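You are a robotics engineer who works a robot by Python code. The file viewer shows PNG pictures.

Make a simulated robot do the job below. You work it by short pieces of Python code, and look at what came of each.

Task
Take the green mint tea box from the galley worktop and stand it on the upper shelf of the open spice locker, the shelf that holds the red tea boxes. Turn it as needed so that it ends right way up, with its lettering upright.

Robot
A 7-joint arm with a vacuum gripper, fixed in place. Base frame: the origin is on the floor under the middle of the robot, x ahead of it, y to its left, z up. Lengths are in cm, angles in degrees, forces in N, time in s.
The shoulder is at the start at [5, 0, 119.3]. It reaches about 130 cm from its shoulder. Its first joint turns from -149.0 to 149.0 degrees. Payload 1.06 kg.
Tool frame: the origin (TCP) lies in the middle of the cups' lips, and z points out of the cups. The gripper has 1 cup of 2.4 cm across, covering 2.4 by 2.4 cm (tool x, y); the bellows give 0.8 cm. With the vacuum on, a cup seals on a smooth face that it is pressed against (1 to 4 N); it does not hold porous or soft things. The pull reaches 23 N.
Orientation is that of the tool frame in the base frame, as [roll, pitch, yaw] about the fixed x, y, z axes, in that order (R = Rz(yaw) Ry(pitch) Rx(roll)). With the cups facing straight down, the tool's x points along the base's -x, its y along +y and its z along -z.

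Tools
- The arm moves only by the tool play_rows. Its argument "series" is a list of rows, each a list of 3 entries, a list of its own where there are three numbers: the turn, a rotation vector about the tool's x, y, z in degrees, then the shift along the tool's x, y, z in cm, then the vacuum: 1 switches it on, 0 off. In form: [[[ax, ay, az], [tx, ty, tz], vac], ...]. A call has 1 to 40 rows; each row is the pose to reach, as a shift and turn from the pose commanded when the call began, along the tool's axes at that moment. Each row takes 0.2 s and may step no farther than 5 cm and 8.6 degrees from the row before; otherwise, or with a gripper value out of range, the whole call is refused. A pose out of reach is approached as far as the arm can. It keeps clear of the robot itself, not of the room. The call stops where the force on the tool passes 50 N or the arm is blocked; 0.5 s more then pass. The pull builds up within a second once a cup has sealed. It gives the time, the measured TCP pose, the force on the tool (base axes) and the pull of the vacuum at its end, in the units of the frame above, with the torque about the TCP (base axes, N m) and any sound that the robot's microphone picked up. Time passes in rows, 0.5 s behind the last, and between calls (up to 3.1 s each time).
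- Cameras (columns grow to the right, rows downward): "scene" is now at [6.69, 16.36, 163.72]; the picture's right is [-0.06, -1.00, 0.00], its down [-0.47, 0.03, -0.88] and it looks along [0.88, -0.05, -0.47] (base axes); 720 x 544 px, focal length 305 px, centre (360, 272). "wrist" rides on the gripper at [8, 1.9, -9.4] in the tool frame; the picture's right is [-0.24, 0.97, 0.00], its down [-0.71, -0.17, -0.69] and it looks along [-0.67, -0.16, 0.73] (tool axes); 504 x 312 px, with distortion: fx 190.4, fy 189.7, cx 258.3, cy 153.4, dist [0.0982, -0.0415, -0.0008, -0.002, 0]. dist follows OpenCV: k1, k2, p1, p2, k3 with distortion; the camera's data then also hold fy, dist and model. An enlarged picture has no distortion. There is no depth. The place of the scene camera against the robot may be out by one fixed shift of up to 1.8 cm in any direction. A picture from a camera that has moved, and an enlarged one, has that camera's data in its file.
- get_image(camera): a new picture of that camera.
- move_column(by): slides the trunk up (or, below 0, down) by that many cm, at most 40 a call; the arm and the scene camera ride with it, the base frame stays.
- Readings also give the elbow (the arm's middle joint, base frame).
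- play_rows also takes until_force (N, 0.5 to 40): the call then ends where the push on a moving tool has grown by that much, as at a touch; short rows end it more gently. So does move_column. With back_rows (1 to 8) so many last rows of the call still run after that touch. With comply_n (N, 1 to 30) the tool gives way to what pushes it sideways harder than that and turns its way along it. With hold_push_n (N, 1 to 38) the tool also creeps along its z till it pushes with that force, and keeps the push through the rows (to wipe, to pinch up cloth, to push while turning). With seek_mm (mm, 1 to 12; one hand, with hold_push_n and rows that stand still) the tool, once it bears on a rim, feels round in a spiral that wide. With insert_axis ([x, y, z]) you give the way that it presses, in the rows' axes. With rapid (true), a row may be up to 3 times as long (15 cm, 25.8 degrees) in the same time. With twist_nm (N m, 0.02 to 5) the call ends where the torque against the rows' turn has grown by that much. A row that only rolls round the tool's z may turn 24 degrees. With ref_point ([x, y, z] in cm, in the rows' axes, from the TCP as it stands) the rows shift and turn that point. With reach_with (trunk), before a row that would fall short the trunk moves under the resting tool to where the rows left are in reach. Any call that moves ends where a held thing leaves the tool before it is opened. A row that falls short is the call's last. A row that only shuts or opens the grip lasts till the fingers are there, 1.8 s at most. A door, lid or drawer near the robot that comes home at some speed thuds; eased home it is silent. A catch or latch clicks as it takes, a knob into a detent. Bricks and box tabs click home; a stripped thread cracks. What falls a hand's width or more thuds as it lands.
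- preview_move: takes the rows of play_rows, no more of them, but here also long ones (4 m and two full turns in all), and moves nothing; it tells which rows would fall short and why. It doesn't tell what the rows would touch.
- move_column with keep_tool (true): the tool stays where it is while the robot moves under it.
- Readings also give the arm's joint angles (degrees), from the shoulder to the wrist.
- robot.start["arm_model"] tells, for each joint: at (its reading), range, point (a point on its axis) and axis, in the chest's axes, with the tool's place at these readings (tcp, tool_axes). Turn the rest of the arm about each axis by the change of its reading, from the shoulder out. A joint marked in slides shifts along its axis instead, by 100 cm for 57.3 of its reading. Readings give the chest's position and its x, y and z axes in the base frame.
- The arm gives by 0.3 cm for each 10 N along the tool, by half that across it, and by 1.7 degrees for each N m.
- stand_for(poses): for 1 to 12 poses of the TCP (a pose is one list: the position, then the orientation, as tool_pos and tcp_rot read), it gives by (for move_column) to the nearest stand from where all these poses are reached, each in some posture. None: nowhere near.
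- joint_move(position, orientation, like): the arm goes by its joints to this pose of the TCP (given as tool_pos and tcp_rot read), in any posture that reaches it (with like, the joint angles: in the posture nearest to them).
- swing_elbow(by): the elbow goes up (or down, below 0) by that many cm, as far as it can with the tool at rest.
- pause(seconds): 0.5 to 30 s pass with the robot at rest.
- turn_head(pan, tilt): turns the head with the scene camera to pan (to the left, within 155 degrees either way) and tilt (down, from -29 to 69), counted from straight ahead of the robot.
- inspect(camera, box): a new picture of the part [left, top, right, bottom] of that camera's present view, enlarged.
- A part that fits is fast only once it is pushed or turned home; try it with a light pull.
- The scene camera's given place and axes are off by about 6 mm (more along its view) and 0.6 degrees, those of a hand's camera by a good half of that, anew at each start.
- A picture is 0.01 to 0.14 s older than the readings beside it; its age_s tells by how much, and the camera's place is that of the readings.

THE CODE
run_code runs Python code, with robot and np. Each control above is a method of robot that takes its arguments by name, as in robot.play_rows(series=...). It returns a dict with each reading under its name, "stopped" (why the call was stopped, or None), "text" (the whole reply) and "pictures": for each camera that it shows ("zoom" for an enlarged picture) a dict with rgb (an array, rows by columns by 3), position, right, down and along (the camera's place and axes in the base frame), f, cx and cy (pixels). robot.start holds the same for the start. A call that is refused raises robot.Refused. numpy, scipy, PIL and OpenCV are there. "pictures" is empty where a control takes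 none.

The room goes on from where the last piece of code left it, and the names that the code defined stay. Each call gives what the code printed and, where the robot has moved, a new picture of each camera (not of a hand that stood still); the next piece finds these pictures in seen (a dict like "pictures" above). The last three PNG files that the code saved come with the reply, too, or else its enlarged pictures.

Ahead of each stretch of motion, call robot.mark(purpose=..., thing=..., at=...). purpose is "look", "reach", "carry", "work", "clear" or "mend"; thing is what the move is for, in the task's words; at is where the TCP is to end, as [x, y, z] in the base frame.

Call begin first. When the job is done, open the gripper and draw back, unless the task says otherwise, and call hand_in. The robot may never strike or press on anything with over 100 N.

Request:
begin()

```text
The code runs in /workdir/runs/start0.
clock: 0.0
tool_pos: [82.52, -43.07, 132.65]
tcp_rot: [-180.0, 0.0, -179.9]
contact_force: [0.4, 0.2, -0.1]
torque: [0.0, 0.03, 0.02]
pull: 0.1
joint angles: [29.1, 110.2, 12.9, 13.8, 0.0, -110.2, -29.1]
elbow: [74.29, -38.54, 148.34]
trunk travel left (down, up): [-68.8, 2.2]
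chest position: [-0.06, 0.02, 119.32]
chest axes: [[1.0, 0.0, 0.0], [0.0, 1.0, 0.0], [0.0, 0.0, 1.0]]
head pan, tilt: [-3.2, 28.3]
at 0 s; pictures: scene, wrist
```

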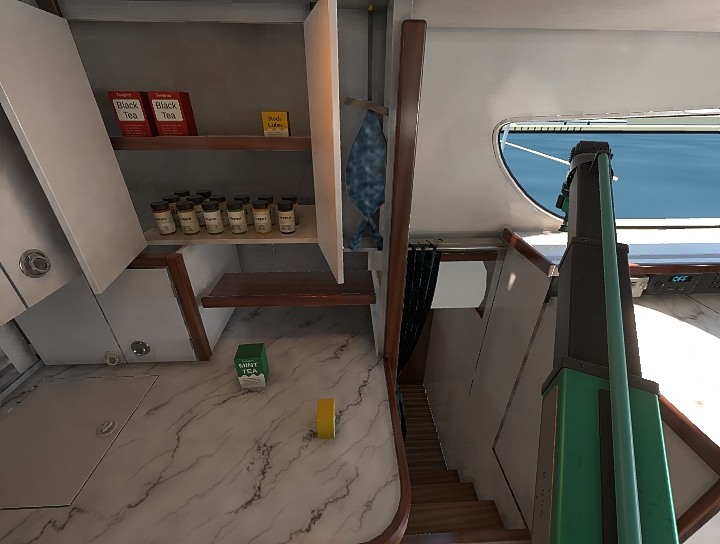

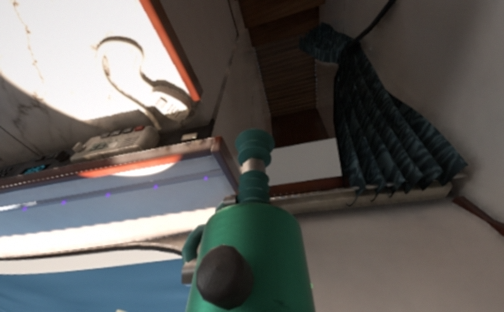

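```python
import json
s=robot.start
print({k:v for k,v in s.items() if k not in('pictures','text')})
for c,p in s['pictures'].items(): print(c,{k:v for k,v in p.items() if k!='rgb'})
z1=robot.inspect(camera='scene',box=[210,325,300,405])
z2=robot.inspect(camera='scene',box=[80,50,340,246])
z3=robot.inspect(camera='scene',box=[180,310,380,460])
print({k:v for k,v in z1['pictures']['zoom'].items() if k!='rgb'}, z1['pictures']['zoom']['rgb'].shape)
```

```text
{'stopped': None, 'clock': 0.0, 'tool_pos': [82.52, -43.07, 132.65], 'tcp_rot': [-180.0, 0.0, -179.9], 'contact_force': [0.4, 0.2, -0.1], 'torque': [0.0, 0.03, 0.02], 'pull': 0.1, 'joint angles': [29.1, 110.2, 12.9, 13.8, 0.0, -110.2, -29.1], 'elbow': [74.29, -38.54, 148.34], 'trunk travel left (down, up)': [-68.8, 2.2], 'chest position': [-0.06, 0.02, 119.32], 'chest axes': [[1.0, 0.0, 0.0], [0.0, 1.0, 0.0], [0.0, 0.0, 1.0]], 'head pan, tilt': [-3.2, 28.3], 'arm_model': {'at': [29.08, 110.2, 12.85, 13.8, -0.01, -110.2, -29.09], 'range': [[-147.0, 147.0], [38.0, 138.0], [0.0, 18.0], [0.0, 18.0], [-164.0, 164.0], [-115.0, 115.0], [-172.0, 172.0]], 'point': [[5.0, 0.0, -12.99], [5.0, 0.0, 0.01], [52.93, -26.65, 20.18], [74.32, -38.55, 29.19], [74.32, -38.55, 29.19], [82.52, -43.11, 32.64], [82.52, -43.11, 26.14]], 'axis': [[0.0, 0.0, -1.0], [-0.486, -0.8739, 0.0], [0.8202, -0.4561, 0.3453], [0.8202, -0.4561, 0.3453], [0.8202, -0.4561, 0.3453], [-0.4861, -0.8739, 0.0001], [-0.0001, -0.0001, -1.0]], 'slides': [False, False, True, True, False, False, False], 'tcp': [82.52, -43.11, 13.34], 'tool_axes': [[-1.0, -0.0001, 0.0001], [-0.0001, 1.0, -0.0001], [-0.0001, -0.0001, -1.0]]}}
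scene {'position': array([  6.69,  16.36, 163.72]), 'right': array([-0.0564, -0.9984,  0.    ]), 'down': array([-0.473 ,  0.0267, -0.8807]), 'along': array([ 0.8793, -0.0496, -0.4737]), 'f': 305.1, 'cx': 360.0, 'cy': 272.0, 'age_s': 0.138}
wrist {'position': array([ 74.58, -41.22, 141.98]), 'right': array([2.35e-01, 9.72e-01, 7.00e-04]), 'down': array([ 0.7084, -0.1718,  0.6847]), 'along': array([ 0.6656, -0.1604, -0.7289]), 'f': 190.4, 'cx': 258.3, 'cy': 153.4, 'fy': 189.7, 'dist': array([ 0.0982, -0.0415, -0.0008, -0.002 ,  0.    ]), 'model': 'radial', 'age_s': 0.131}
{'position': array([  6.69,  16.36, 163.72]), 'right': array([-0.0564, -0.9984,  0.    ]), 'down': array([-0.473 ,  0.0267, -0.8807]), 'along': array([ 0.8793, -0.0496, -0.4737]), 'f': 2074.8, 'cx': 1074.0, 'cy': -360.4, 'age_s': 0.138} (544, 720, 3)
at 0 s; pictures: 002_zoom.png, 003_zoom.png, 004_zoom.png
```

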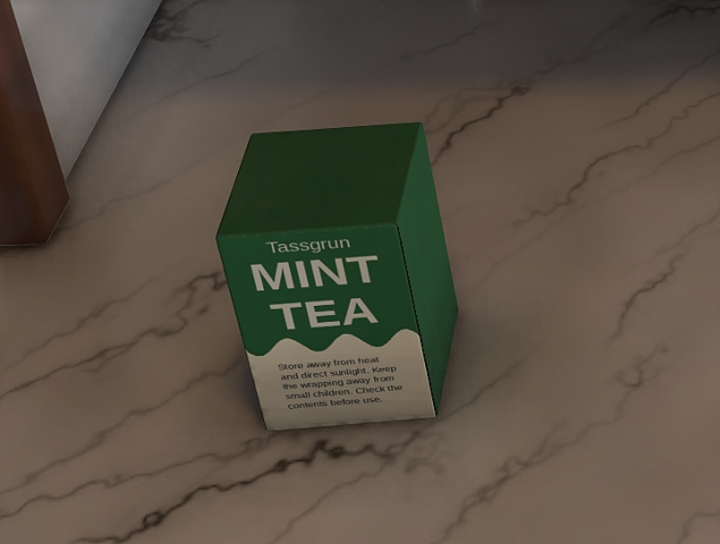

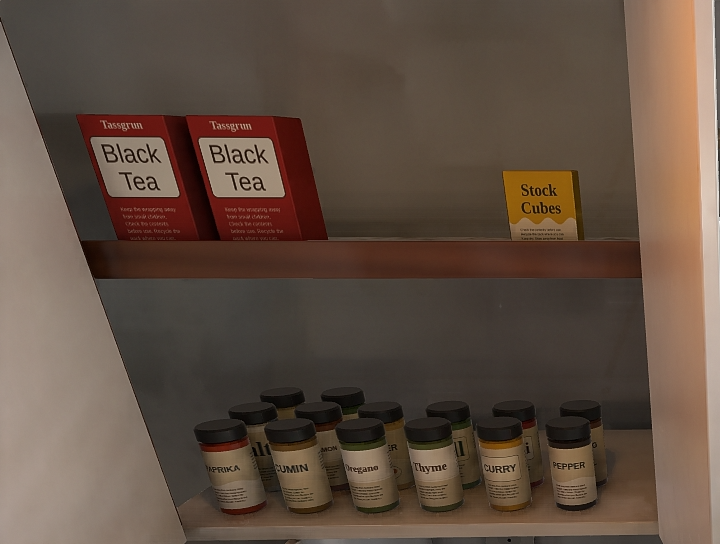

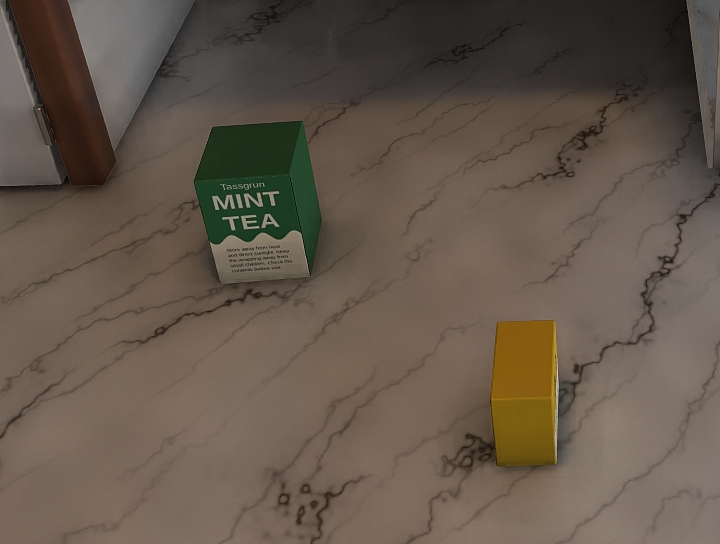

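```python
import cv2
from scipy.spatial.transform import Rotation as Rot, Slerp
from scipy.optimize import least_squares
from PIL import Image
def ray(p,u,v):
    if 'dist' in p and p.get('dist') is not None:
        K=np.array([[p['f'],0,p['cx']],[0,p.get('fy',p['f']),p['cy']],[0,0,1]])
        x,y=cv2.undistortPoints(np.array([[[u,v]]],float),K,np.array(p['dist']))[0,0]
    else: x,y=(u-p['cx'])/p['f'],(v-p['cy'])/p.get('fy',p['f'])
    d=p['along']+x*p['right']+y*p['down']; return np.array(p['position']),d/np.linalg.norm(d)
def proj(p,P):
    P=np.atleast_2d(P)-p['position']; c=np.c_[P@p['right'],P@p['down'],P@p['along']]
    if 'dist' in p and p.get('dist') is not None:
        K=np.array([[p['f'],0,p['cx']],[0,p.get('fy',p['f']),p['cy']],[0,0,1]])
        return cv2.projectPoints(c,np.zeros(3),np.zeros(3),K,np.array(p['dist']))[0][:,0]
    return np.c_[p['cx']+p['f']*c[:,0]/c[:,2],p['cy']+p.get('fy',p['f'])*c[:,1]/c[:,2]]
def hit(p,u,v,ax,val):
    o,d=ray(p,u,v); return o+d*(val-o[ax])/d[ax]
Z1=z1['pictures']['zoom'];Z2=z2['pictures']['zoom'];Z3=z3['pictures']['zoom'];S0=s['pictures']['scene']
def corners(x,y,z,yaw,w,d,h):
    n=np.array([np.cos(np.radians(yaw)),np.sin(np.radians(yaw)),0]); l=np.array([-n[1],n[0],0]); o=np.array([x,y,z]); u=np.array([0,0,1.])
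    return {a+b+c:o+(h if a=='t' else 0)*u+(d if b=='b' else 0)*n+(w/2 if c=='l' else -w/2)*l for a in 'tb' for b in 'fb' for c in 'lr'}
obs1={'tfl':(217,236),'tfr':(397,222),'tbr':(421,122),'tbl':(252,133),'bfl':(267,430),'bfr':(436,416),'bbr':(458,312)}
for zt in (85,90,95):
    f=lambda q:np.concatenate([proj(Z1,corners(q[0],q[1],zt,*q[2:])[k])[0]-v for k,v in obs1.items()])
    r=least_squares(f,[72,45,0,7,6,11]);print(zt,r.x.round(2),np.abs(r.fun).max())
for n,uv in dict(post=(391,365),edge1=(393,440),edge2=(400,500),lowcabR=(205,361),lowcabL=(45,364),hatch1=(158,376),hatch2=(70,506)).items(): print(n,hit(S0,*uv,2,90).round(1))
a=robot.inspect(camera='scene',box=[0,0,420,317])
b=robot.inspect(camera='scene',box=[520,120,680,260])
c=robot.inspect(camera='wrist',box=[130,100,380,312])
```

```text
85 [77.   46.4   2.86  7.74  6.58 12.27] 0.9394100711328406
90 [72.54 44.49  2.86  7.25  6.16 11.49] 0.9394104237309193
95 [68.07 42.58  2.86  6.76  5.74 10.71] 0.9394104524827753
post [79.1  2.2 90. ]
edge1 [53.8  5.4 90. ]
edge2 [40.5  5.9 90. ]
lowcabR [84.4 63.3 90. ]
lowcabL [ 86. 115.  90.]
hatch1 [78.6 75.5 90. ]
hatch2 [43.3 75.4 90. ]
at 0 s; pictures: 005_zoom.png, 006_zoom.png, 007_zoom.png
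```

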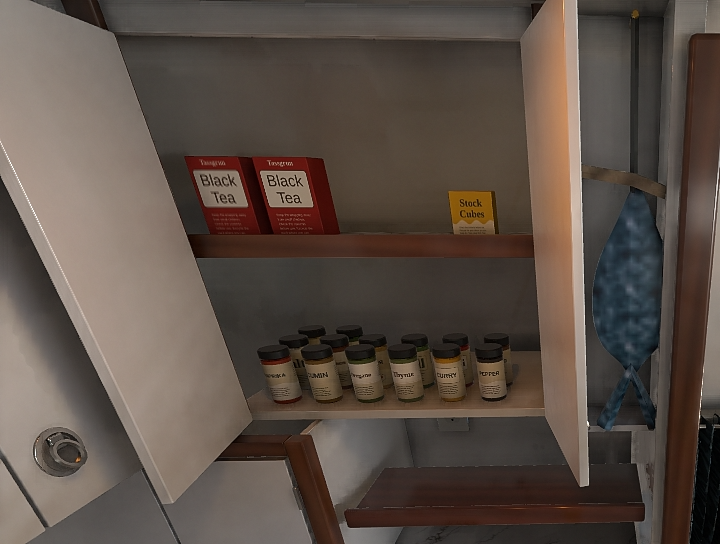

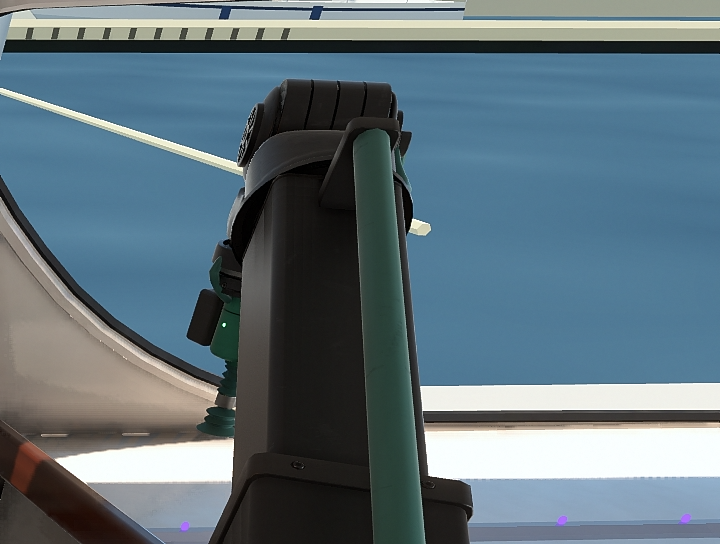

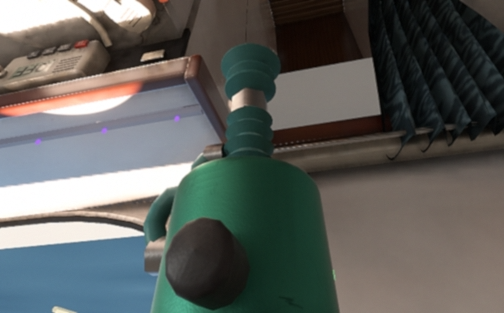

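```python
AM=s['arm_model']; SH=np.array([5,0,119.32]); LT=19.3
def Rof(r): return Rot.from_euler('xyz',r['tcp_rot'],degrees=True)
def fk(q,chest=np.array([0,0,119.32])):
    T=np.eye(4)
    for i in range(7):
        a=np.array(AM['axis'][i]);a=a/np.linalg.norm(a);p=np.array(AM['point'][i]);d=q[i]-AM['at'][i];M=np.eye(4)
        if AM['slides'][i]: M[:3,3]=a*d*100/57.3
        else:
            R=Rot.from_rotvec(a*np.radians(d)).as_matrix();M[:3,:3]=R;M[:3,3]=p-R@p
        T=T@M
    return T[:3,:3]@np.array(AM['tcp'])+T[:3,3]+chest, Rot.from_matrix(T[:3,:3]@np.array(AM['tool_axes']).T)
def ik(p,R,q0):
    def f(q):
        P,Q=fk(q);return np.r_[P-p,(Q.inv()*R).as_rotvec(degrees=True),0.1*(q[2]-q[3]),1e-3*(q-q0)]
    return least_squares(f,q0).x
def rows_from(p0,R0,poses,vac):
    return [[(R0.inv()*R).as_rotvec(degrees=True).round(3).tolist(),R0.inv().apply(np.array(p)-p0).round(3).tolist(),vac] for p,R in poses]
def resample(fn,vmax=3.5,wmax=6.0,ramp=3):
    u=np.linspace(0,1,401);P=[fn(t) for t in u]
    c=np.r_[0,np.cumsum([max(np.linalg.norm(P[i+1][0]-P[i][0])/vmax,np.degrees((P[i][1].inv()*P[i+1][1]).magnitude())/wmax) for i in range(400)])]
    n=2
    while True:
        w=np.array([min(1,(i+1)/(ramp+1),(n-i)/(ramp+1)) for i in range(n)])
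        if w.sum()>=c[-1]:break
        n+=1
    return [fn(np.interp(x,c,u)) for x in np.cumsum(w)/w.sum()*c[-1]]
R0=Rot.from_matrix(np.diag([-1.,1,-1]))
def ori(yaw,tilt,head=0): return Rot.from_euler('z',head,degrees=True)*Rot.from_euler('y',-tilt,degrees=True)*Rot.from_euler('z',yaw,degrees=True)*R0
def sph(az,el,r,yaw,tilt,head=0):
    a,e=np.radians([az,el]);W=SH+r*np.array([np.cos(e)*np.cos(a),np.cos(e)*np.sin(a),np.sin(e)]);R=ori(yaw,tilt,head)
    return W+R.apply([0,0,LT]),R
def bez(C):
    C=np.array(C,float)
    def f(t):
        X=C.copy()
        while len(X)>1: X=X[:-1]*(1-t)+X[1:]*t
        return X[0]
    return f
cur=s; pc=np.array(s['tool_pos']); Rc=Rof(s)
W=pc-Rc.apply([0,0,LT])-SH
k0=[np.degrees(np.arctan2(W[1],W[0])),np.degrees(np.arcsin(W[2]/np.linalg.norm(W))),np.linalg.norm(W),0.1,0]
kA=[-6,7,52.5,72,28]
B=bez([k0,[-21,15,66,36,10],kA])
pathA=resample(lambda t:sph(*B(t)))
q=np.array(s['joint angles'])
for p,R in pathA:
    q=ik(p,R,q);print(p.round(1),q.round(0))
rowsA=rows_from(pc,Rc,pathA,0)
print(robot.preview_move(series=rowsA)['text'])
```

```text
[ 82.2 -42.5 132.2] [  29.  110.   13.   13.    0. -110.  -30.]
[ 81.6 -41.2 131.2] [  28.  110.   13.   13.    0. -109.  -31.]
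[ 80.7 -39.4 129.7] [  28.  109.   12.   12.    1. -108.  -33.]
[ 79.5 -36.9 127.8] [  27.  109.   11.   11.    1. -106.  -36.]
[ 78.3 -34.4 126. ] [  26.  108.   10.   10.    2. -104.  -39.]
[ 77.1 -31.8 124.1] [  24.  107.    9.    9.    2. -102.  -43.]
[ 75.9 -29.2 122.3] [  23.  107.    8.    8.    3. -100.  -46.]
[ 74.7 -26.6 120.5] [ 22. 106.   8.   8.   3. -97. -49.]
[ 73.6 -24.  118.8] [ 20. 105.   7.   7.   4. -95. -52.]
[ 72.4 -21.3 117.1] [ 19. 104.   6.   6.   4. -92. -56.]
[ 71.2 -18.6 115.4] [ 17. 103.   5.   5.   4. -89. -60.]
[ 70.1 -16.  113.9] [ 15. 102.   4.   4.   4. -85. -63.]
[ 69.1 -13.5 112.5] [ 13. 101.   4.   4.   4. -82. -67.]
[ 68.1 -11.1 111.2] [ 11. 100.   3.   3.   4. -78. -70.]
[ 67.2  -8.7 110.1] [  9.  99.   2.   2.   4. -75. -74.]
[ 66.5  -7.1 109.4] [  8.  98.   2.   2.   4. -72. -76.]
[ 66.1  -6.  108.9] [  7.  97.   1.   1.   3. -70. -78.]
[ 65.9  -5.4 108.7] [  6.  97.   1.   1.   3. -69. -78.]
every row is in reach
at 0 s; pictures: scene, wrist
```

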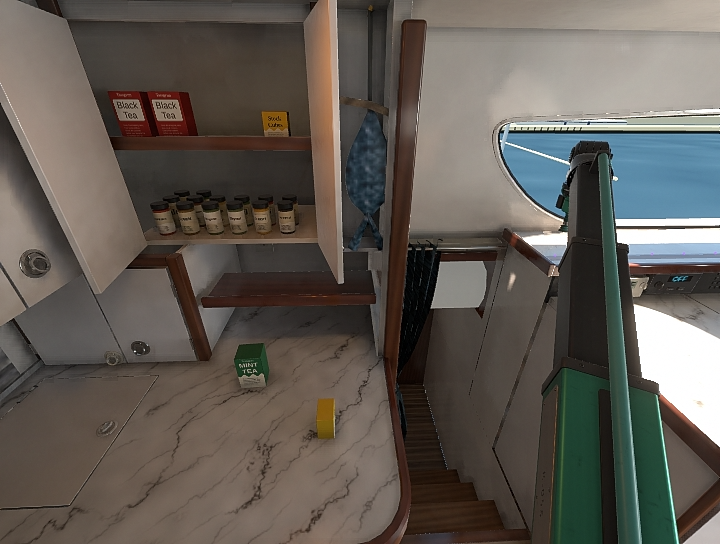

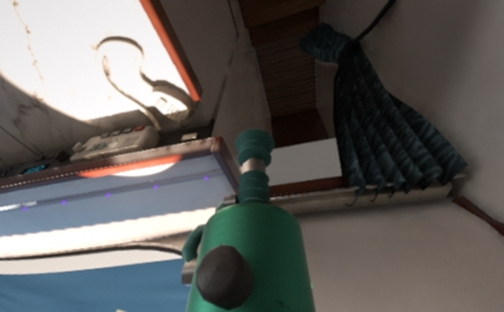

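```python
robot.mark(purpose='reach',thing='green mint tea box',at=[72.5,44.5,97.5])
cur=robot.play_rows(series=rowsA);print(cur['text'])
WA=robot.get_image(camera='wrist')['pictures']['wrist']
print({k:v for k,v in WA.items() if k!='rgb'})
print(proj(WA,[[72.5,44.5,96],[79,2,90]]))
```

```text
clock: 4.0
tool_pos: [65.93, -5.41, 108.6]
tcp_rot: [-153.3, 8.5, -106.2]
contact_force: [0.5, 0.2, -0.8]
torque: [0.02, -0.02, -0.02]
pull: 0.1
joint angles: [6.0, 97.0, 0.9, 1.7, 3.1, -69.1, -78.2]
elbow: [47.2, -4.58, 124.49]
joints allow a turn about the tool's z of: [250.0, -90.0]
trunk travel left (down, up): [-68.8, 2.2]
chest position: [-0.07, 0.03, 119.32]
chest axes: [[1.0, 0.0, 0.0001], [0.0, 1.0, -0.0001], [-0.0001, 0.0001, 1.0]]
head pan, tilt: [-3.2, 28.3]
{'position': array([ 57.8 , -12.46, 114.89]), 'right': array([-0.751 ,  0.5269, -0.398 ]), 'down': array([0.0168, 0.6178, 0.7861]), 'along': array([ 0.6602,  0.5836, -0.4728]), 'f': 190.4, 'cx': 258.3, 'cy': 153.4, 'fy': 189.7, 'dist': array([ 0.0982, -0.0415, -0.0008, -0.002 ,  0.    ]), 'model': 'radial', 'age_s': 0.129}
[[358.39273194 230.96144772]
 [267.27434967  95.87564381]]
at 4 s; pictures: scene, wrist
```

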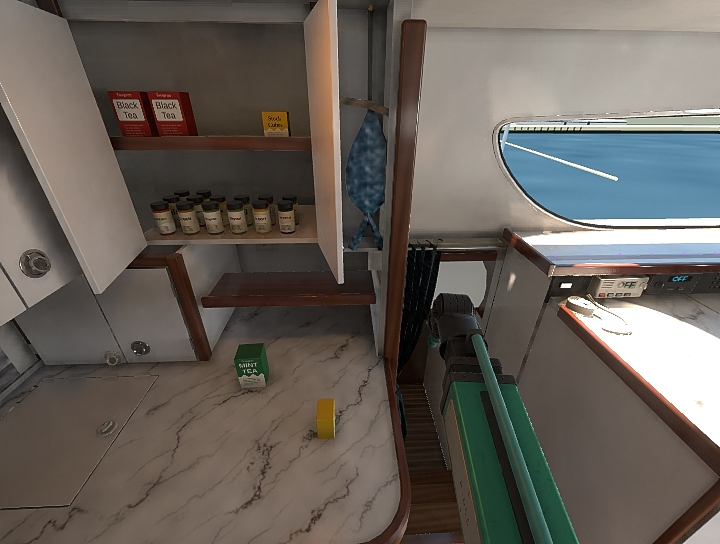

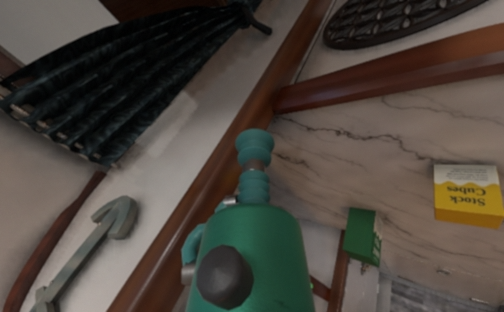

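```python
ZA1=robot.inspect(camera='wrist',box=[310,195,430,280])['pictures']['zoom']
ZA2=robot.inspect(camera='wrist',box=[400,150,504,240])['pictures']['zoom']
ZY=robot.inspect(camera='scene',box=[280,380,380,455])['pictures']['zoom']
for Z in (ZA1,ZA2,ZY): print({k:v for k,v in Z.items() if k!='rgb'})
```

```text
{'position': array([ 57.8 , -12.46, 114.89]), 'right': array([-0.751 ,  0.5269, -0.398 ]), 'down': array([0.0168, 0.6178, 0.7861]), 'along': array([ 0.6602,  0.5836, -0.4728]), 'f': 719.3, 'cx': -153.0, 'cy': -151.2, 'age_s': 0.129}
{'position': array([ 57.8 , -12.46, 114.89]), 'right': array([-0.751 ,  0.5269, -0.398 ]), 'down': array([0.0168, 0.6178, 0.7861]), 'along': array([ 0.6602,  0.5836, -0.4728]), 'f': 683.3, 'cx': -417.1, 'cy': 11.5, 'age_s': 0.129}
{'position': array([  6.68,  16.38, 163.72]), 'right': array([-5.640e-02, -9.984e-01,  1.000e-04]), 'down': array([-0.4729,  0.0266, -0.8807]), 'along': array([ 0.8793, -0.0497, -0.4736]), 'f': 2196.9, 'cx': 576.0, 'cy': -775.6, 'age_s': 0.137}
at 4 s; pictures: 013_zoom.png, 014_zoom.png, 015_zoom.png
```

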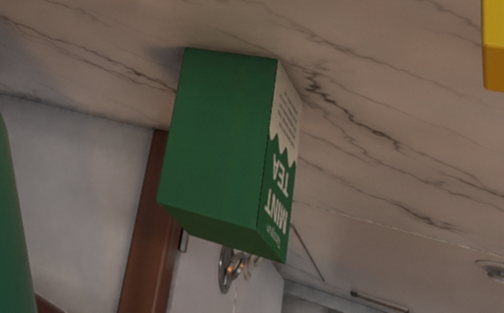

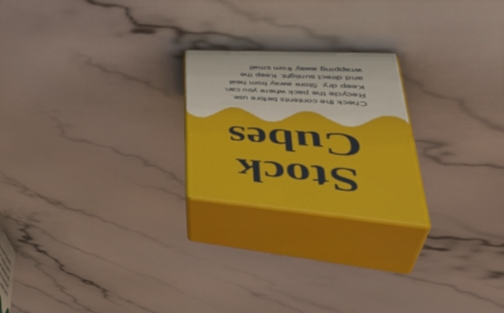

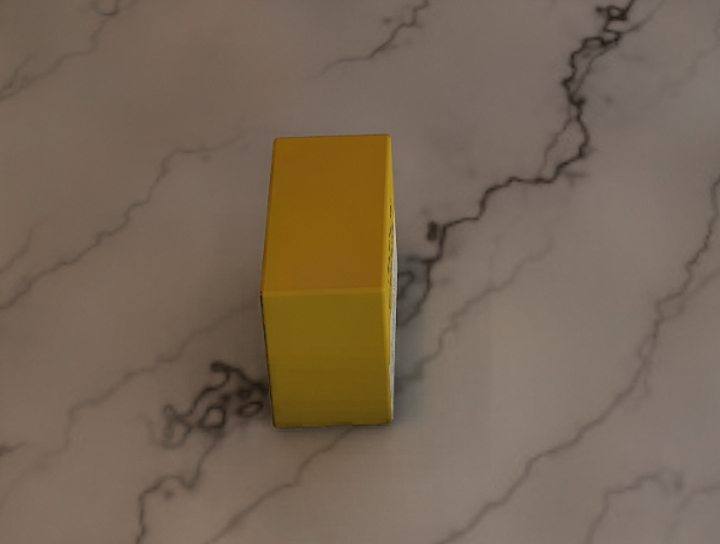

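```python
def adj(p,e):
    B=np.c_[p['right'],p['down'],p['along']];B2=B@Rot.from_rotvec(e[3:6],degrees=True).as_matrix()
    o={k:v for k,v in p.items()};o['position']=p['position']+B@e[:3];o['right'],o['down'],o['along']=B2.T;return o
OBS=[('g','s',Z1,obs1,1.5),
('g','w',ZA1,dict(bbr=(185,47),bfr=(277,58),bfl=(303,102),tfl=(285,264),tfr=(257,229),tbr=(157,202),tbl=(189,234)),1.5),
('y','w',ZA2,dict(bbr=(185,51),bfr=(396,53),tfr=(431,227),tfl=(409,274),tbl=(188,239),tbr=(187,199)),1.5),
('y','s',ZY,dict(tbl=(274,138),tbr=(391,134),tfr=(390,290),tfl=(261,293),bfl=(274,427),bfr=(392,424)),1.5)]
def res(q):
    zt=q[0];G=corners(q[1],q[2],zt,*q[3:7]);Y=corners(q[7],q[8],zt,*q[9:13]);es=q[13:19];ew=q[19:25];r=[]
    for b,c,P,o,sg in OBS:
        P2=adj(P,es if c=='s' else ew)
        for k,v in o.items(): r.append((proj(P2,(G if b=='g' else Y)[k])[0]-v)/sg)
    r+= [es[:3]/1.0,es[3:]/0.45,ew[:3]/0.25,ew[3:]/0.25]
    return np.concatenate(r)
q0=np.r_[90,72.5,44.5,3,7.2,6.2,11.5,55,22,0,3.5,7,8,np.zeros(12)]
fit=least_squares(res,q0);sd=np.sqrt(np.diag(np.linalg.inv(fit.jac.T@fit.jac)))
np.set_printoptions(suppress=True,linewidth=160)
print(fit.x.round(2),sd.round(2),np.abs(fit.fun).max(),sep='\n')
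SA=adj(S0,fit.x[13:19]);WAa=adj(WA,fit.x[19:25])
def tri(*a):
    A=np.zeros((3,3));b=np.zeros(3);L=[ray(p,*uv) for p,uv in a]
    for o,d in L: M=np.eye(3)-np.outer(d,d);A+=M;b+=M@o
    X=np.linalg.solve(A,b);return X.round(2),[round(float(np.linalg.norm(np.cross(X-o,d))),2) for o,d in L]
print('post',tri((SA,(389,360)),(WAa,(274,105))))
for n,uv in dict(post=(391,365),edge1=(393,440),lowcabR=(205,361),lowcabL=(45,364)).items(): print(n,hit(SA,*uv,2,fit.x[0]).round(1))
ZS1=robot.inspect(camera='scene',box=[95,80,215,170])['pictures']['zoom']
ZS2=robot.inspect(camera='scene',box=[215,85,335,175])['pictures']['zoom']
ZS3=robot.inspect(camera='scene',box=[290,215,410,305])['pictures']['zoom']
```

```text
[91.96 68.21 43.28  3.57  6.91  5.89 11.05 51.95 21.86  0.01  4.02  5.98  6.97 -0.18  0.89 -0.15 -0.39 -0.14 -0.69 -0.05  0.03 -0.01 -0.22 -0.15  0.24]
[0.47 0.38 0.8  0.39 0.11 0.1  0.16 0.29 0.53 0.36 0.07 0.09 0.11 0.53 0.44 0.93 0.23 0.27 0.17 0.24 0.25 0.25 0.15 0.21 0.19]
1.9823842778997307
post (array([77.56,  3.17, 91.73]), [0.01, 0.01])
post [75.2  2.9 92. ]
edge1 [51.   5.7 92. ]
lowcabR [79.2 61.2 92. ]
lowcabL [ 79.8 109.7  92. ]
at 4 s; pictures: 016_zoom.png, 017_zoom.png, 018_zoom.png
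```

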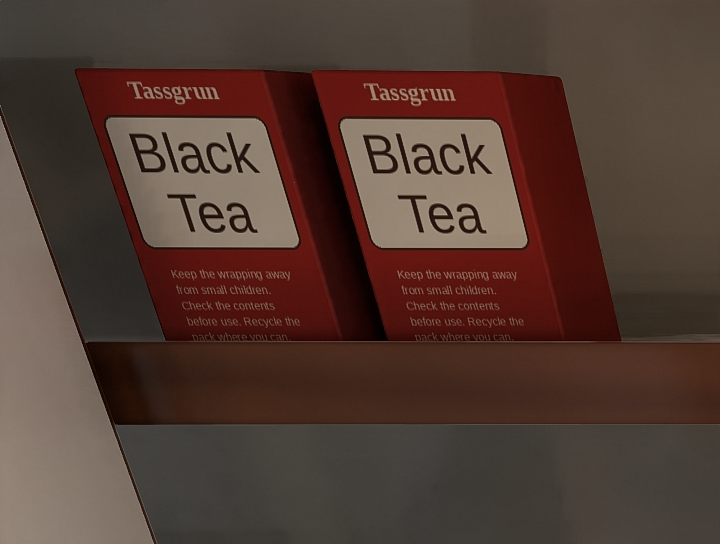

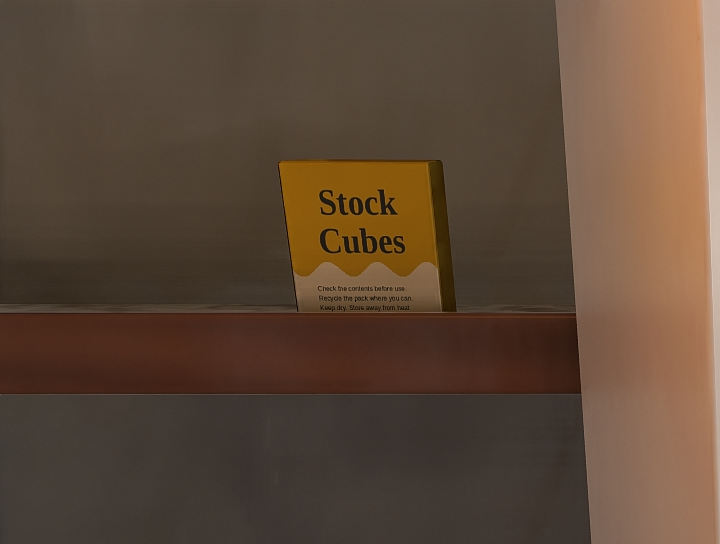

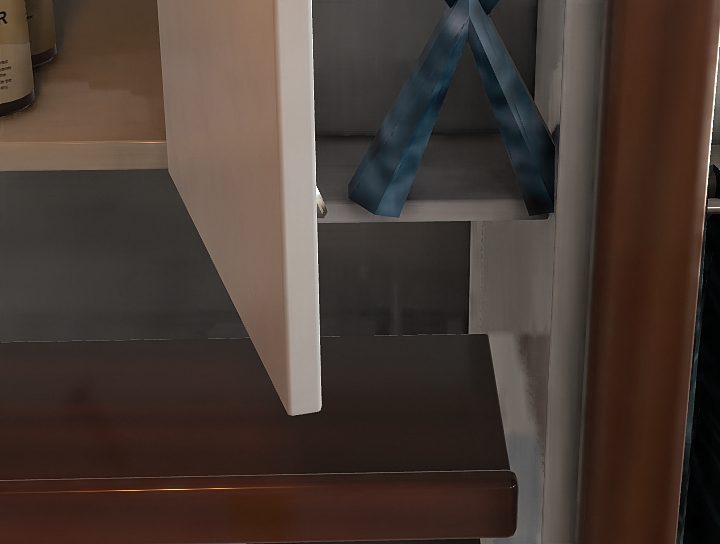

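```python
es=fit.x[13:19];A1=adj(ZS1,es);A2=adj(ZS2,es);A3=adj(ZS3,es);A5=adj(a['pictures']['zoom'],es)
for X in (80,85,90,95):
    y1,y2=hit(A2,277,160,0,X),hit(A2,429,160,0,X);r1,r2=hit(A1,312,70,0,X),hit(A1,499,71,0,X)
    print(X,'yellow',y1.round(1),y2.round(1),'red',r1.round(1),r2.round(1), 'red back',hit(A1,561,76,1,r2[1]).round(1))
for X in (76,80,84,88):
    h=hit(A3,168,172,0,X);e=hit(A3,289,415,2,h[2]);hl=hit(A5,252,420,0,X);el=hit(A5,172,503,2,hl[2])
    print(X,'rail',hit(A2,100,312,0,X).round(1),hit(A2,100,394,0,X).round(1),'hinge',h.round(1),'edge',e.round(1),'L',hl.round(1),el.round(1),'top',hit(A5,380,40,0,X).round(1), 'lowshelf',hit(A3,300,478,0,X).round(1))
```

```text
80 yellow [ 80.   33.9 161.7] [ 80.   28.6 161.7] red [ 80.   56.3 165.1] [ 80.   50.1 165.1] red back [ 84.7  50.1 165.1]
85 yellow [ 85.   35.1 161.6] [ 85.   29.4 161.6] red [ 85.   58.9 165.2] [ 85.   52.4 165.2] red back [ 90.1  52.4 165.3]
90 yellow [ 90.   36.3 161.5] [ 90.   30.2 161.5] red [ 90.   61.6 165.3] [ 90.   54.6 165.4] red back [ 95.4  54.6 165.4]
95 yellow [ 95.   37.4 161.4] [ 95.   31.  161.5] red [ 95.   64.3 165.5] [ 95.   56.9 165.5] red back [100.7  56.9 165.5]
76 rail [ 76.   39.7 157.1] [ 76.   40.2 154.4] hinge [ 76.   23.3 133. ] edge [ 56.4  18.  133. ] L [ 76.   64.1 133. ] [ 54.4  60.4 133. ] top [ 76.   37.9 175.5] lowshelf [ 76.   18.2 118. ]
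80 rail [ 80.   41.  156.7] [ 80.   41.5 153.9] hinge [ 80.   23.7 131.3] edge [ 59.2  18.1 131.3] L [ 80.   66.9 131.3] [ 57.1  62.9 131.3] top [ 80.   39.1 176.2] lowshelf [ 80.   18.3 115.4]
84 rail [ 84.   42.3 156.4] [ 84.   42.9 153.4] hinge [ 84.   24.1 129.6] edge [ 62.1  18.2 129.6] L [ 84.   69.6 129.6] [ 59.9  65.4 129.6] top [ 84.   40.3 177. ] lowshelf [ 84.   18.4 112.8]
88 rail [ 88.   43.6 156. ] [ 88.   44.2 152.9] hinge [ 88.   24.4 127.8] edge [ 65.   18.3 127.8] L [ 88.   72.3 127.9] [ 62.6  68.  127.9] top [ 88.   41.5 177.7] lowshelf [ 88.   18.5 110.2]
at 4 s; pictures: none, as the robot has not moved
```

```python
def body(p,R):
    W=p-R.apply([0,0,LT]);d=(W-SH)/np.linalg.norm(W-SH);L=np.linalg.norm(W-SH)
    up=np.array([0,0,1.])-d*d[2];up/=np.linalg.norm(up)
    S=[('cup',p+R.apply([0,0,-t]),1.2) for t in (1.2,3,5)]+[('grip',p+R.apply([0,0,-t]),3.5) for t in (8,11,14)]
    S+=[('cam',p+R.apply([8,1.9,-9.4]),3),('wrist',W,5.3)]
    S+=[('arm',SH+d*t,8 if t<42 else 6) for t in np.arange(L-8,15,-3)]+[('tube',SH+d*t+up*9,2.5) for t in np.arange(L-9,15,-3)]
    return S
def dbox(P,lo,hi): return np.linalg.norm(np.maximum(0,np.maximum(np.array(lo)-P,P-np.array(hi))))
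def ddoor(P,a,b,z0,z1):
    a,b=np.array(a),np.array(b);t=np.clip((P[:2]-a)@(b-a)/((b-a)@(b-a)),0,1)
    return np.hypot(np.linalg.norm(P[:2]-a-t*(b-a)),max(0,z0-P[2],P[2]-z1))-1
OB={'top':lambda P:dbox(P,[28,3,0],[110,130,92]),'fid':lambda P:min(dbox(P,[28,2,0],[76,6,95]),dbox(P,[26,3,0],[32,130,95])),
'post':lambda P:dbox(P,[74,-3,0],[120,4,200]),'yellow':lambda P:dbox(P,[52,19.8,92],[58,24,99]),'green':lambda P:dbox(P,[68,39.8,92],[74,47,103]),
'doorR':lambda P:ddoor(P,[60,17.3],[84,23.3],128,178),'doorL':lambda P:ddoor(P,[59,65],[84,70],128,178),'lowshelf':lambda P:dbox(P,[78,3,107],[110,60,118]),'locker':lambda P:dbox(P,[82,3,128],[110,130,156.5])}
def check(path,q):
    q=np.array(q);m={}
    for i,(p,R) in enumerate(path):
        q=ik(p,R,q);print(i,p.round(1),q.round(0))
        for n,c,r in body(p,R):
            for k,f in OB.items():
                d=f(c)-r
                if k not in m or d<m[k][0]:m[k]=(round(float(d),1),n,i)
    print(m)
def tosph(p,R):
    W=p-R.apply([0,0,LT])-SH;return [np.degrees(np.arctan2(W[1],W[0])),np.degrees(np.arcsin(W[2]/np.linalg.norm(W))),np.linalg.norm(W)]
hd=3.5;Rg=ori(90,90,hd);nrm=Rg.apply([0,0,1]);pre=np.array([68.2,43.3,101])-6*nrm
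kB=tosph(pre,Rg)+[90,90,hd]
B=bez([kA+[0],[12,-1,50.5,88,42,0],[42,-8,52,90,78,2],kB])
pathB=resample(lambda t:sph(*B(t)))
check(pathB,cur['joint angles'])
pc,Rc=pathA[-1];rowsB=rows_from(pc,Rc,pathB,0);print(robot.preview_move(series=rowsB)['text'])
```

```text
0 [ 66.1  -4.7 108.4] [  5.  97.   1.   1.   3. -68. -78.]
1 [ 66.6  -3.1 108. ] [  3.  96.   1.   1.   2. -66. -78.]
2 [ 67.2  -0.7 107.4] [  1.  95.   1.   1.   0. -62. -77.]
3 [ 67.9   2.6 106.7] [ -3.  93.   1.   1.  -2. -58. -75.]
4 [ 68.6   5.9 106.3] [ -6.  92.   1.   1.  -5. -53. -72.]
5 [ 69.    9.3 105.9] [-10.  91.   1.   1.  -9. -49. -69.]
6 [ 69.3  12.6 105.6] [-14.  89.   1.   1. -14. -44. -64.]
7 [ 69.4  16.  105.4] [-18.  88.   1.   1. -21. -40. -58.]
8 [ 69.2  19.4 105.3] [-22.  87.   1.   1. -29. -37. -50.]
9 [ 68.8  22.8 105.3] [-25.  85.   1.   1. -39. -34. -40.]
10 [ 68.2  26.2 105.2] [-29.  84.   1.   1. -51. -33. -29.]
11 [ 67.3  29.5 105.1] [-33.  82.   2.   2. -63. -33. -17.]
12 [ 66.3  32.7 104.9] [-37.  80.   2.   2. -75. -34.  -6.]
13 [ 65.1  35.9 104.4] [-40.  78.   2.   2. -86. -37.   5.]
14 [ 63.7  38.9 103.6] [-44.  76.   2.   2. -96. -41.  14.]
15 [ 62.8  41.  102.6] [ -46.   74.    3.    3. -102.  -44.   20.]
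16 [ 62.4  42.3 101.6] [ -47.   73.    3.    3. -106.  -46.   23.]
17 [ 62.2  42.9 101. ] [ -48.   72.    3.    3. -108.  -47.   25.]
{'top': (3.7, 'wrist', 17), 'fid': (4.0, 'arm', 16), 'post': (5.3, 'cup', 4), 'yellow': (3.4, 'cam', 13), 'green': (4.4, 'cup', 14), 'doorR': (5.1, 'wrist', 6), 'doorL': (30.7, 'grip', 15), 'lowshelf': (8.4, 'cup', 6), 'locker': (20.3, 'grip', 3)}
every row is in reach
at 4 s; pictures: scene, wrist
```

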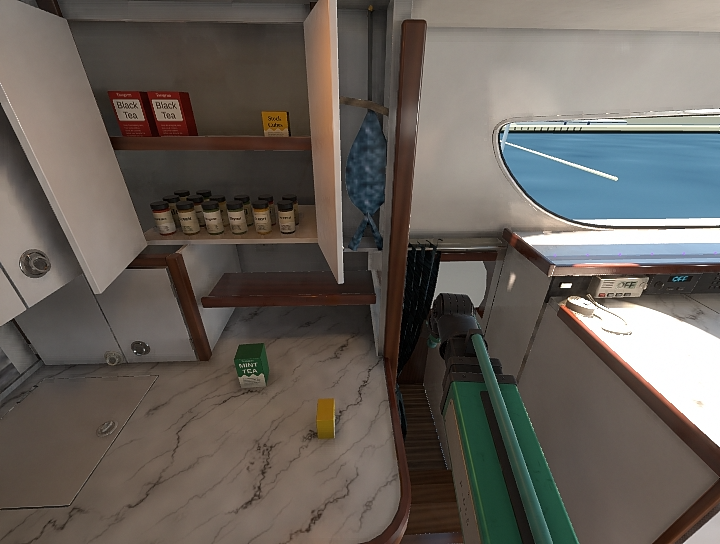

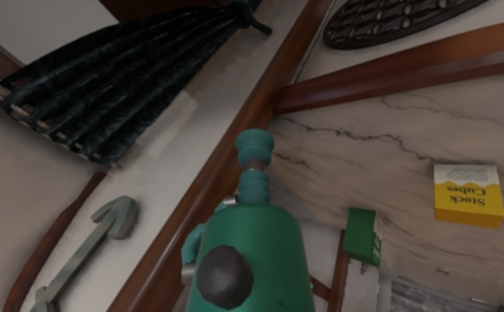

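```python
pre=np.array([68.2,43.3,101.3])-6*nrm
kB=tosph(pre,Rg)+[90,90,hd]
B=bez([kA+[0],[12,-1,50.5,88,41,0],[42,-6.5,51.5,90,78,2],kB])
pathB=resample(lambda t:sph(*B(t)))
rowsB=rows_from(pc,Rc,pathB,0)
robot.mark(purpose='reach',thing='green mint tea box',at=[68.2,43.3,99.3])
cur=robot.play_rows(series=rowsB);print(cur['text']);pc,Rc=pathB[-1];print(pc,Rc.as_matrix().round(3),Rof(cur).as_matrix().round(3))
WB=robot.get_image(camera='wrist')['pictures']['wrist']
ZB=robot.inspect(camera='wrist',box=[180,10,420,160])['pictures']['zoom']
ZB2=robot.inspect(camera='scene',box=[100,325,390,544])['pictures']['zoom']
```

```text
clock: 8.1
tool_pos: [62.2, 42.85, 101.25]
tcp_rot: [-90.0, 0.4, -86.8]
contact_force: [-1.0, -0.6, 0.0]
torque: [-0.02, 0.03, -0.01]
pull: 0.1
joint angles: [-47.8, 72.3, 2.9, 3.6, -107.2, -47.1, 24.8]
elbow: [36.69, 34.85, 104.35]
joints allow a turn about the tool's z of: [140.0, -190.0]
trunk travel left (down, up): [-68.8, 2.2]
chest position: [-0.07, 0.03, 119.32]
chest axes: [[1.0, 0.0, 0.0001], [0.0, 1.0, -0.0001], [-0.0001, 0.0001, 1.0]]
head pan, tilt: [-3.2, 28.3]
[ 62.21119121  42.93370876 101.3       ] [[ 0.061 -0.     0.998]
 [-0.998  0.     0.061]
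 [-0.    -1.    -0.   ]] [[ 0.056 -0.     0.998]
 [-0.998  0.007  0.056]
 [-0.007 -1.     0.   ]]
at 8 s; pictures: scene, wrist, 023_zoom.png, 024_zoom.png
```

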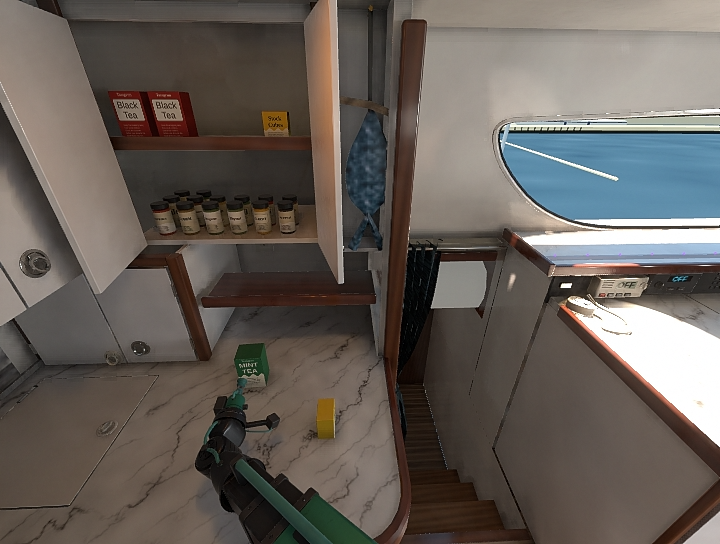

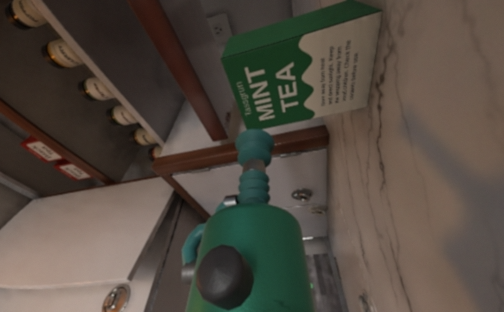

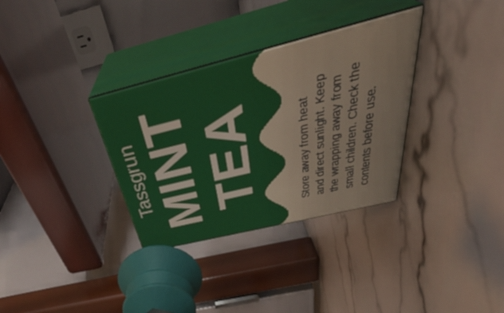

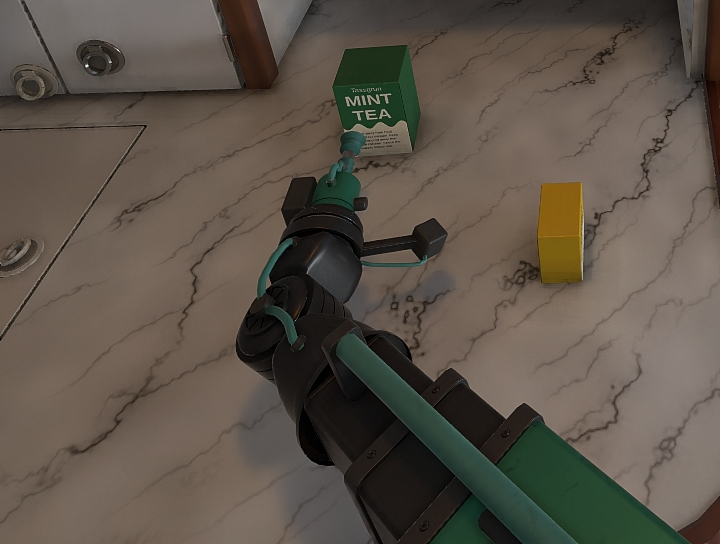

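```python
ZB3=robot.inspect(camera='wrist',box=[0,90,180,205])['pictures']['zoom']
ZB4=robot.inspect(camera='wrist',box=[10,125,120,195])['pictures']['zoom']
ZB5=robot.inspect(camera='scene',box=[190,360,310,450])['pictures']['zoom']
def up(Z,name,k=2): Image.fromarray(Z['rgb']).resize((Z['rgb'].shape[1]*k,Z['rgb'].shape[0]*k),Image.BICUBIC).save(name)
up(ZB3,'b3.png');up(ZB4,'b4.png');up(ZB5,'b5.png',1)
```

```text
at 8 s; pictures: b3.png, b4.png, b5.png
```

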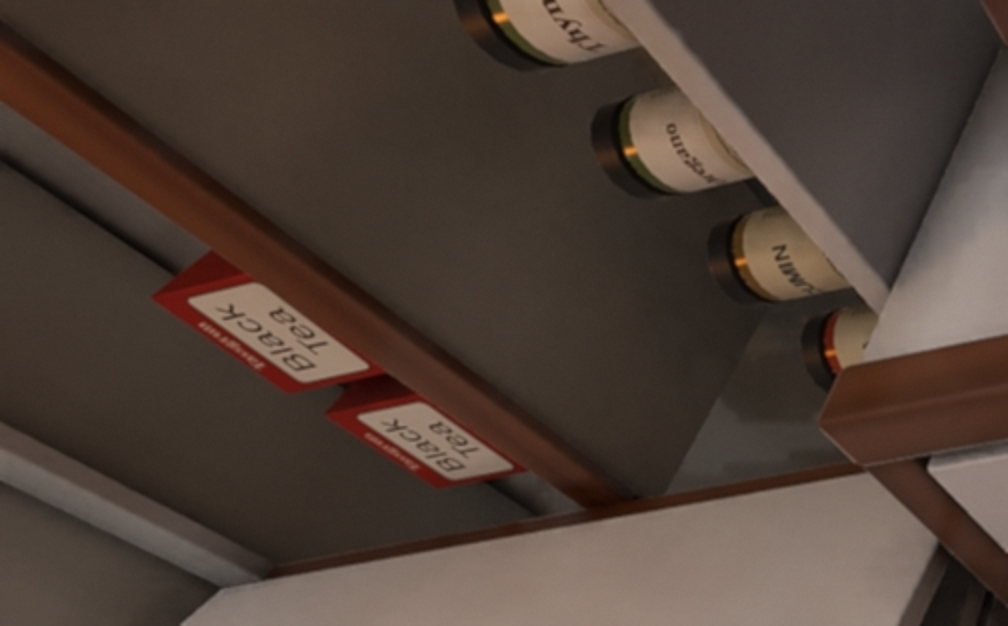

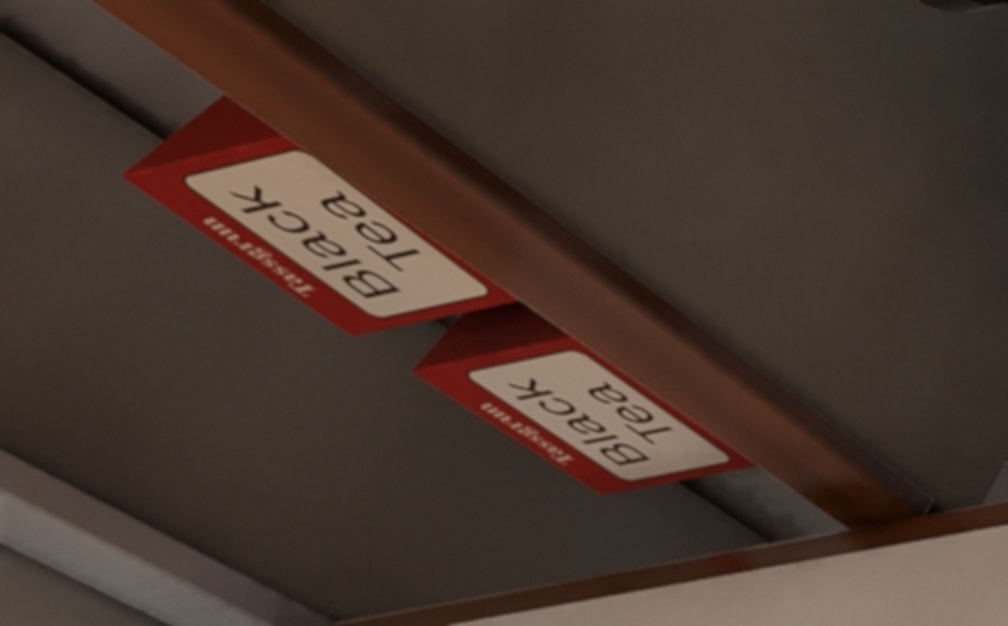

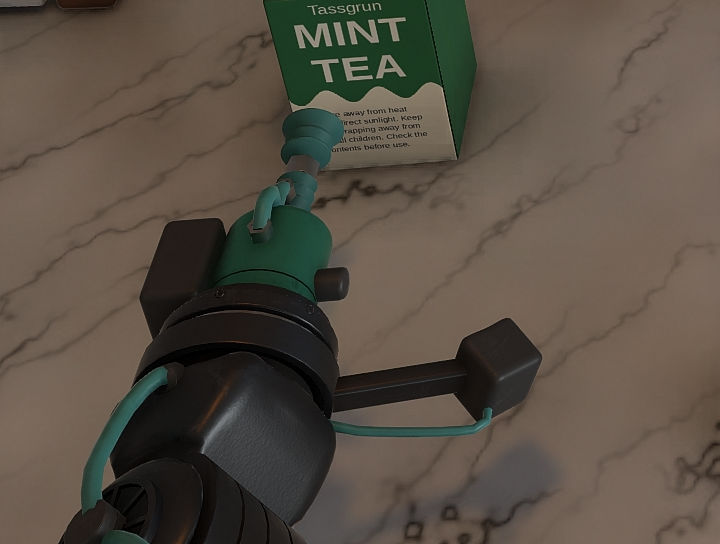

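```python
OBS.append(('g','w',ZB,dict(tfr=(88,98),bfr=(423,5),bfl=(397,200),tbr=(108,54)),1.5))
tcpB=np.array(cur['tool_pos'])
PTS={'r2r':[('s',ZS1,(499,71)),('w',ZB4,(61,87.5))],'r2l':[('s',ZS1,(312,70)),('w',ZB4,(177,168))],
'r1r':[('s',ZS1,(264,70)),('w',ZB4,(206,184.5))],'r1l':[('s',ZS1,(75,68)),('w',ZB4,(302,247.5))]}
FIX=[('s',ZB5,tcpB,(313,129),3),('w',ZB,tcpB,(160,277),4)]
def res2(q):
    r=[res(q[:25])];E={'s':q[13:19],'w':q[19:25]}
    for i,(k,L) in enumerate(PTS.items()):
        for c,P,uv in L: r.append((proj(adj(P,E[c]),q[25+3*i:28+3*i])[0]-uv)/2)
    for c,P,X,uv,sg in FIX: r.append((proj(adj(P,E[c]),X)[0]-uv)/sg)
    return np.concatenate(r)
fit2=least_squares(res2,np.r_[fit.x,np.tile([89,58,165],4)]);sd=np.sqrt(np.diag(np.linalg.inv(fit2.jac.T@fit2.jac)))
print(fit2.x[:13].round(2),fit2.x[13:25].round(2),fit2.x[25:].reshape(-1,3).round(2),sd.round(2),np.abs(fit2.fun).max(),fit2.fun.round(1),sep='\n')
es,ew=fit2.x[13:19],fit2.x[19:25]
def yline(*a):
    A=[];b=[]
    for p,uv in a:
        o,d=ray(p,*uv);n=np.array([d[2],-d[0]]);n/=np.linalg.norm(n);A.append(n);b.append(n@o[[0,2]])
    X=np.linalg.lstsq(np.array(A),np.array(b),rcond=None)[0];return X.round(2),(np.array(A)@X-b).round(2)
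A1,A2,A3,A5=[adj(Z,es) for Z in (ZS1,ZS2,ZS3,a['pictures']['zoom'])];B3=adj(ZB3,ew);B4=adj(ZB4,ew)
print('rail top front',yline((A1,(400,343)),(A2,(400,314)),(B4,(47,0)),(B4,(422,263)),(B3,(0,50))))
print('rail bot front',yline((A1,(400,424)),(A2,(400,394)),(B4,(117,0)),(B4,(452,254))))
print('rail bot back',yline((A1,(400,422)),(A2,(400,392)),(B4,(134,0)),(B4,(467,251))))
print('locker bottom',yline((A3,(80,170)),(B3,(326,0)),(B3,(444,144))))
print('locker top',yline((A5,(300,38)),(B3,(0,224)),(B3,(125,289))))
print('locker top back',yline((A5,(300,39)),(B3,(0,211)),(B3,(137,282))))
```

```text
[92.13 68.06 42.87  3.51  6.85  5.84 10.92 51.94 21.65 -0.02  3.98  5.92  6.9 ]
[ 0.02  1.13  0.52 -0.42 -0.16 -0.62  0.15  0.09  0.02 -0.2  -0.25  0.19]
[[ 90.21  54.23 164.87]
 [ 89.92  61.08 164.82]
 [ 90.    62.9  164.81]
 [ 89.94  69.82 164.8 ]]
[0.08 0.11 0.11 0.33 0.04 0.05 0.05 0.09 0.13 0.32 0.04 0.03 0.05 0.35 0.31 0.22 0.18 0.24 0.12 0.1  0.08 0.13 0.12 0.14 0.11 0.25 0.21 0.23 0.25 0.23 0.23
 0.25 0.23 0.23 0.25 0.26 0.24]
2.058624626702264
[-0.2 -0.   0.2  0.7  0.5 -0.2  0.   0.1 -0.1  0.5  0.1  0.6 -0.7 -0.8  0.6  0.   0.3  0.7 -1.   0.3 -0.4 -0.2 -0.7  0.1 -0.5 -0.7  0.5  0.5 -0.1 -0.5  0.2
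  0.4 -0.5 -0.1 -0.   0.3  0.6  1.   0.4 -1.3  0.4 -0.5  0.4 -0.6 -2.1 -0.2  0.2  1.  -0.1  0.5  1.2 -0.8  0.3 -0.1  0.7 -0.1 -0.5 -0.5 -0.9  0.8  0.   1.1
  0.5 -0.9 -0.4 -1.4  0.6  0.4  0.1 -0.8 -1.   0.8  0.3 -0.1  0.1  0.5 -0.   0.  -0.  -0.1  0.1 -0.   0.   0.1 -0.1  0.1 -0.1 -0.3  0.1 -0.4  1.1 -0.2]
rail top front (array([ 88.11, 155.48]), array([-0.04,  0.04, -0.01, -0.  ,  0.02]))
rail bot front (array([ 88.1 , 152.46]), array([-0.03,  0.03, -0.15,  0.15]))
rail bot back (array([ 88.76, 152.45]), array([-0.03,  0.03, -0.04,  0.04]))
locker bottom (array([ 87.07, 128.05]), array([ 0.  , -0.06,  0.06]))
locker top (array([ 86.62, 176.85]), array([ 0.  , -0.09,  0.09]))
locker top back (array([ 87.82, 176.97]), array([ 0.  , -0.01,  0.01]))
at 8 s; pictures: none, as the robot has not moved
```

```python
face=np.array([68.06,42.87,99.0])
path=[(face+nrm*d+[0,0,dz],Rg) for d,dz in [(-5.3,1.7),(-4.0,0.8),(-2.6,0.2),(-1.5,0),(-0.7,0),(-0.1,0),(0.3,0),(0.6,0)]]
rows=rows_from(pc,Rc,path,1)
for r_ in rows[:2]: r_[2]=0
robot.mark(purpose='reach',thing='green mint tea box',at=path[-1][0].round(1).tolist())
cur=robot.play_rows(series=rows);print(cur['text']);pc,Rc=path[-1]
ZC=robot.inspect(camera='scene',box=[210,325,300,405])['pictures']['zoom']
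```

```text
clock: 9.9
tool_pos: [68.86, 42.83, 98.99]
tcp_rot: [-90.1, -0.3, -86.7]
contact_force: [-0.4, -0.5, -0.1]
torque: [0.05, 0.0, 0.0]
pull: 23.0
joint angles: [-43.0, 71.6, 4.3, 5.0, -110.7, -43.0, 27.2]
elbow: [42.6, 35.14, 102.14]
joints allow a turn about the tool's z of: [140.0, -200.0]
trunk travel left (down, up): [-68.8, 2.2]
chest position: [-0.07, 0.03, 119.32]
chest axes: [[1.0, 0.0, 0.0001], [0.0, 1.0, -0.0001], [-0.0001, 0.0001, 1.0]]
head pan, tilt: [-3.2, 28.3]
at 10 s; pictures: scene, wrist, 030_zoom.png
```

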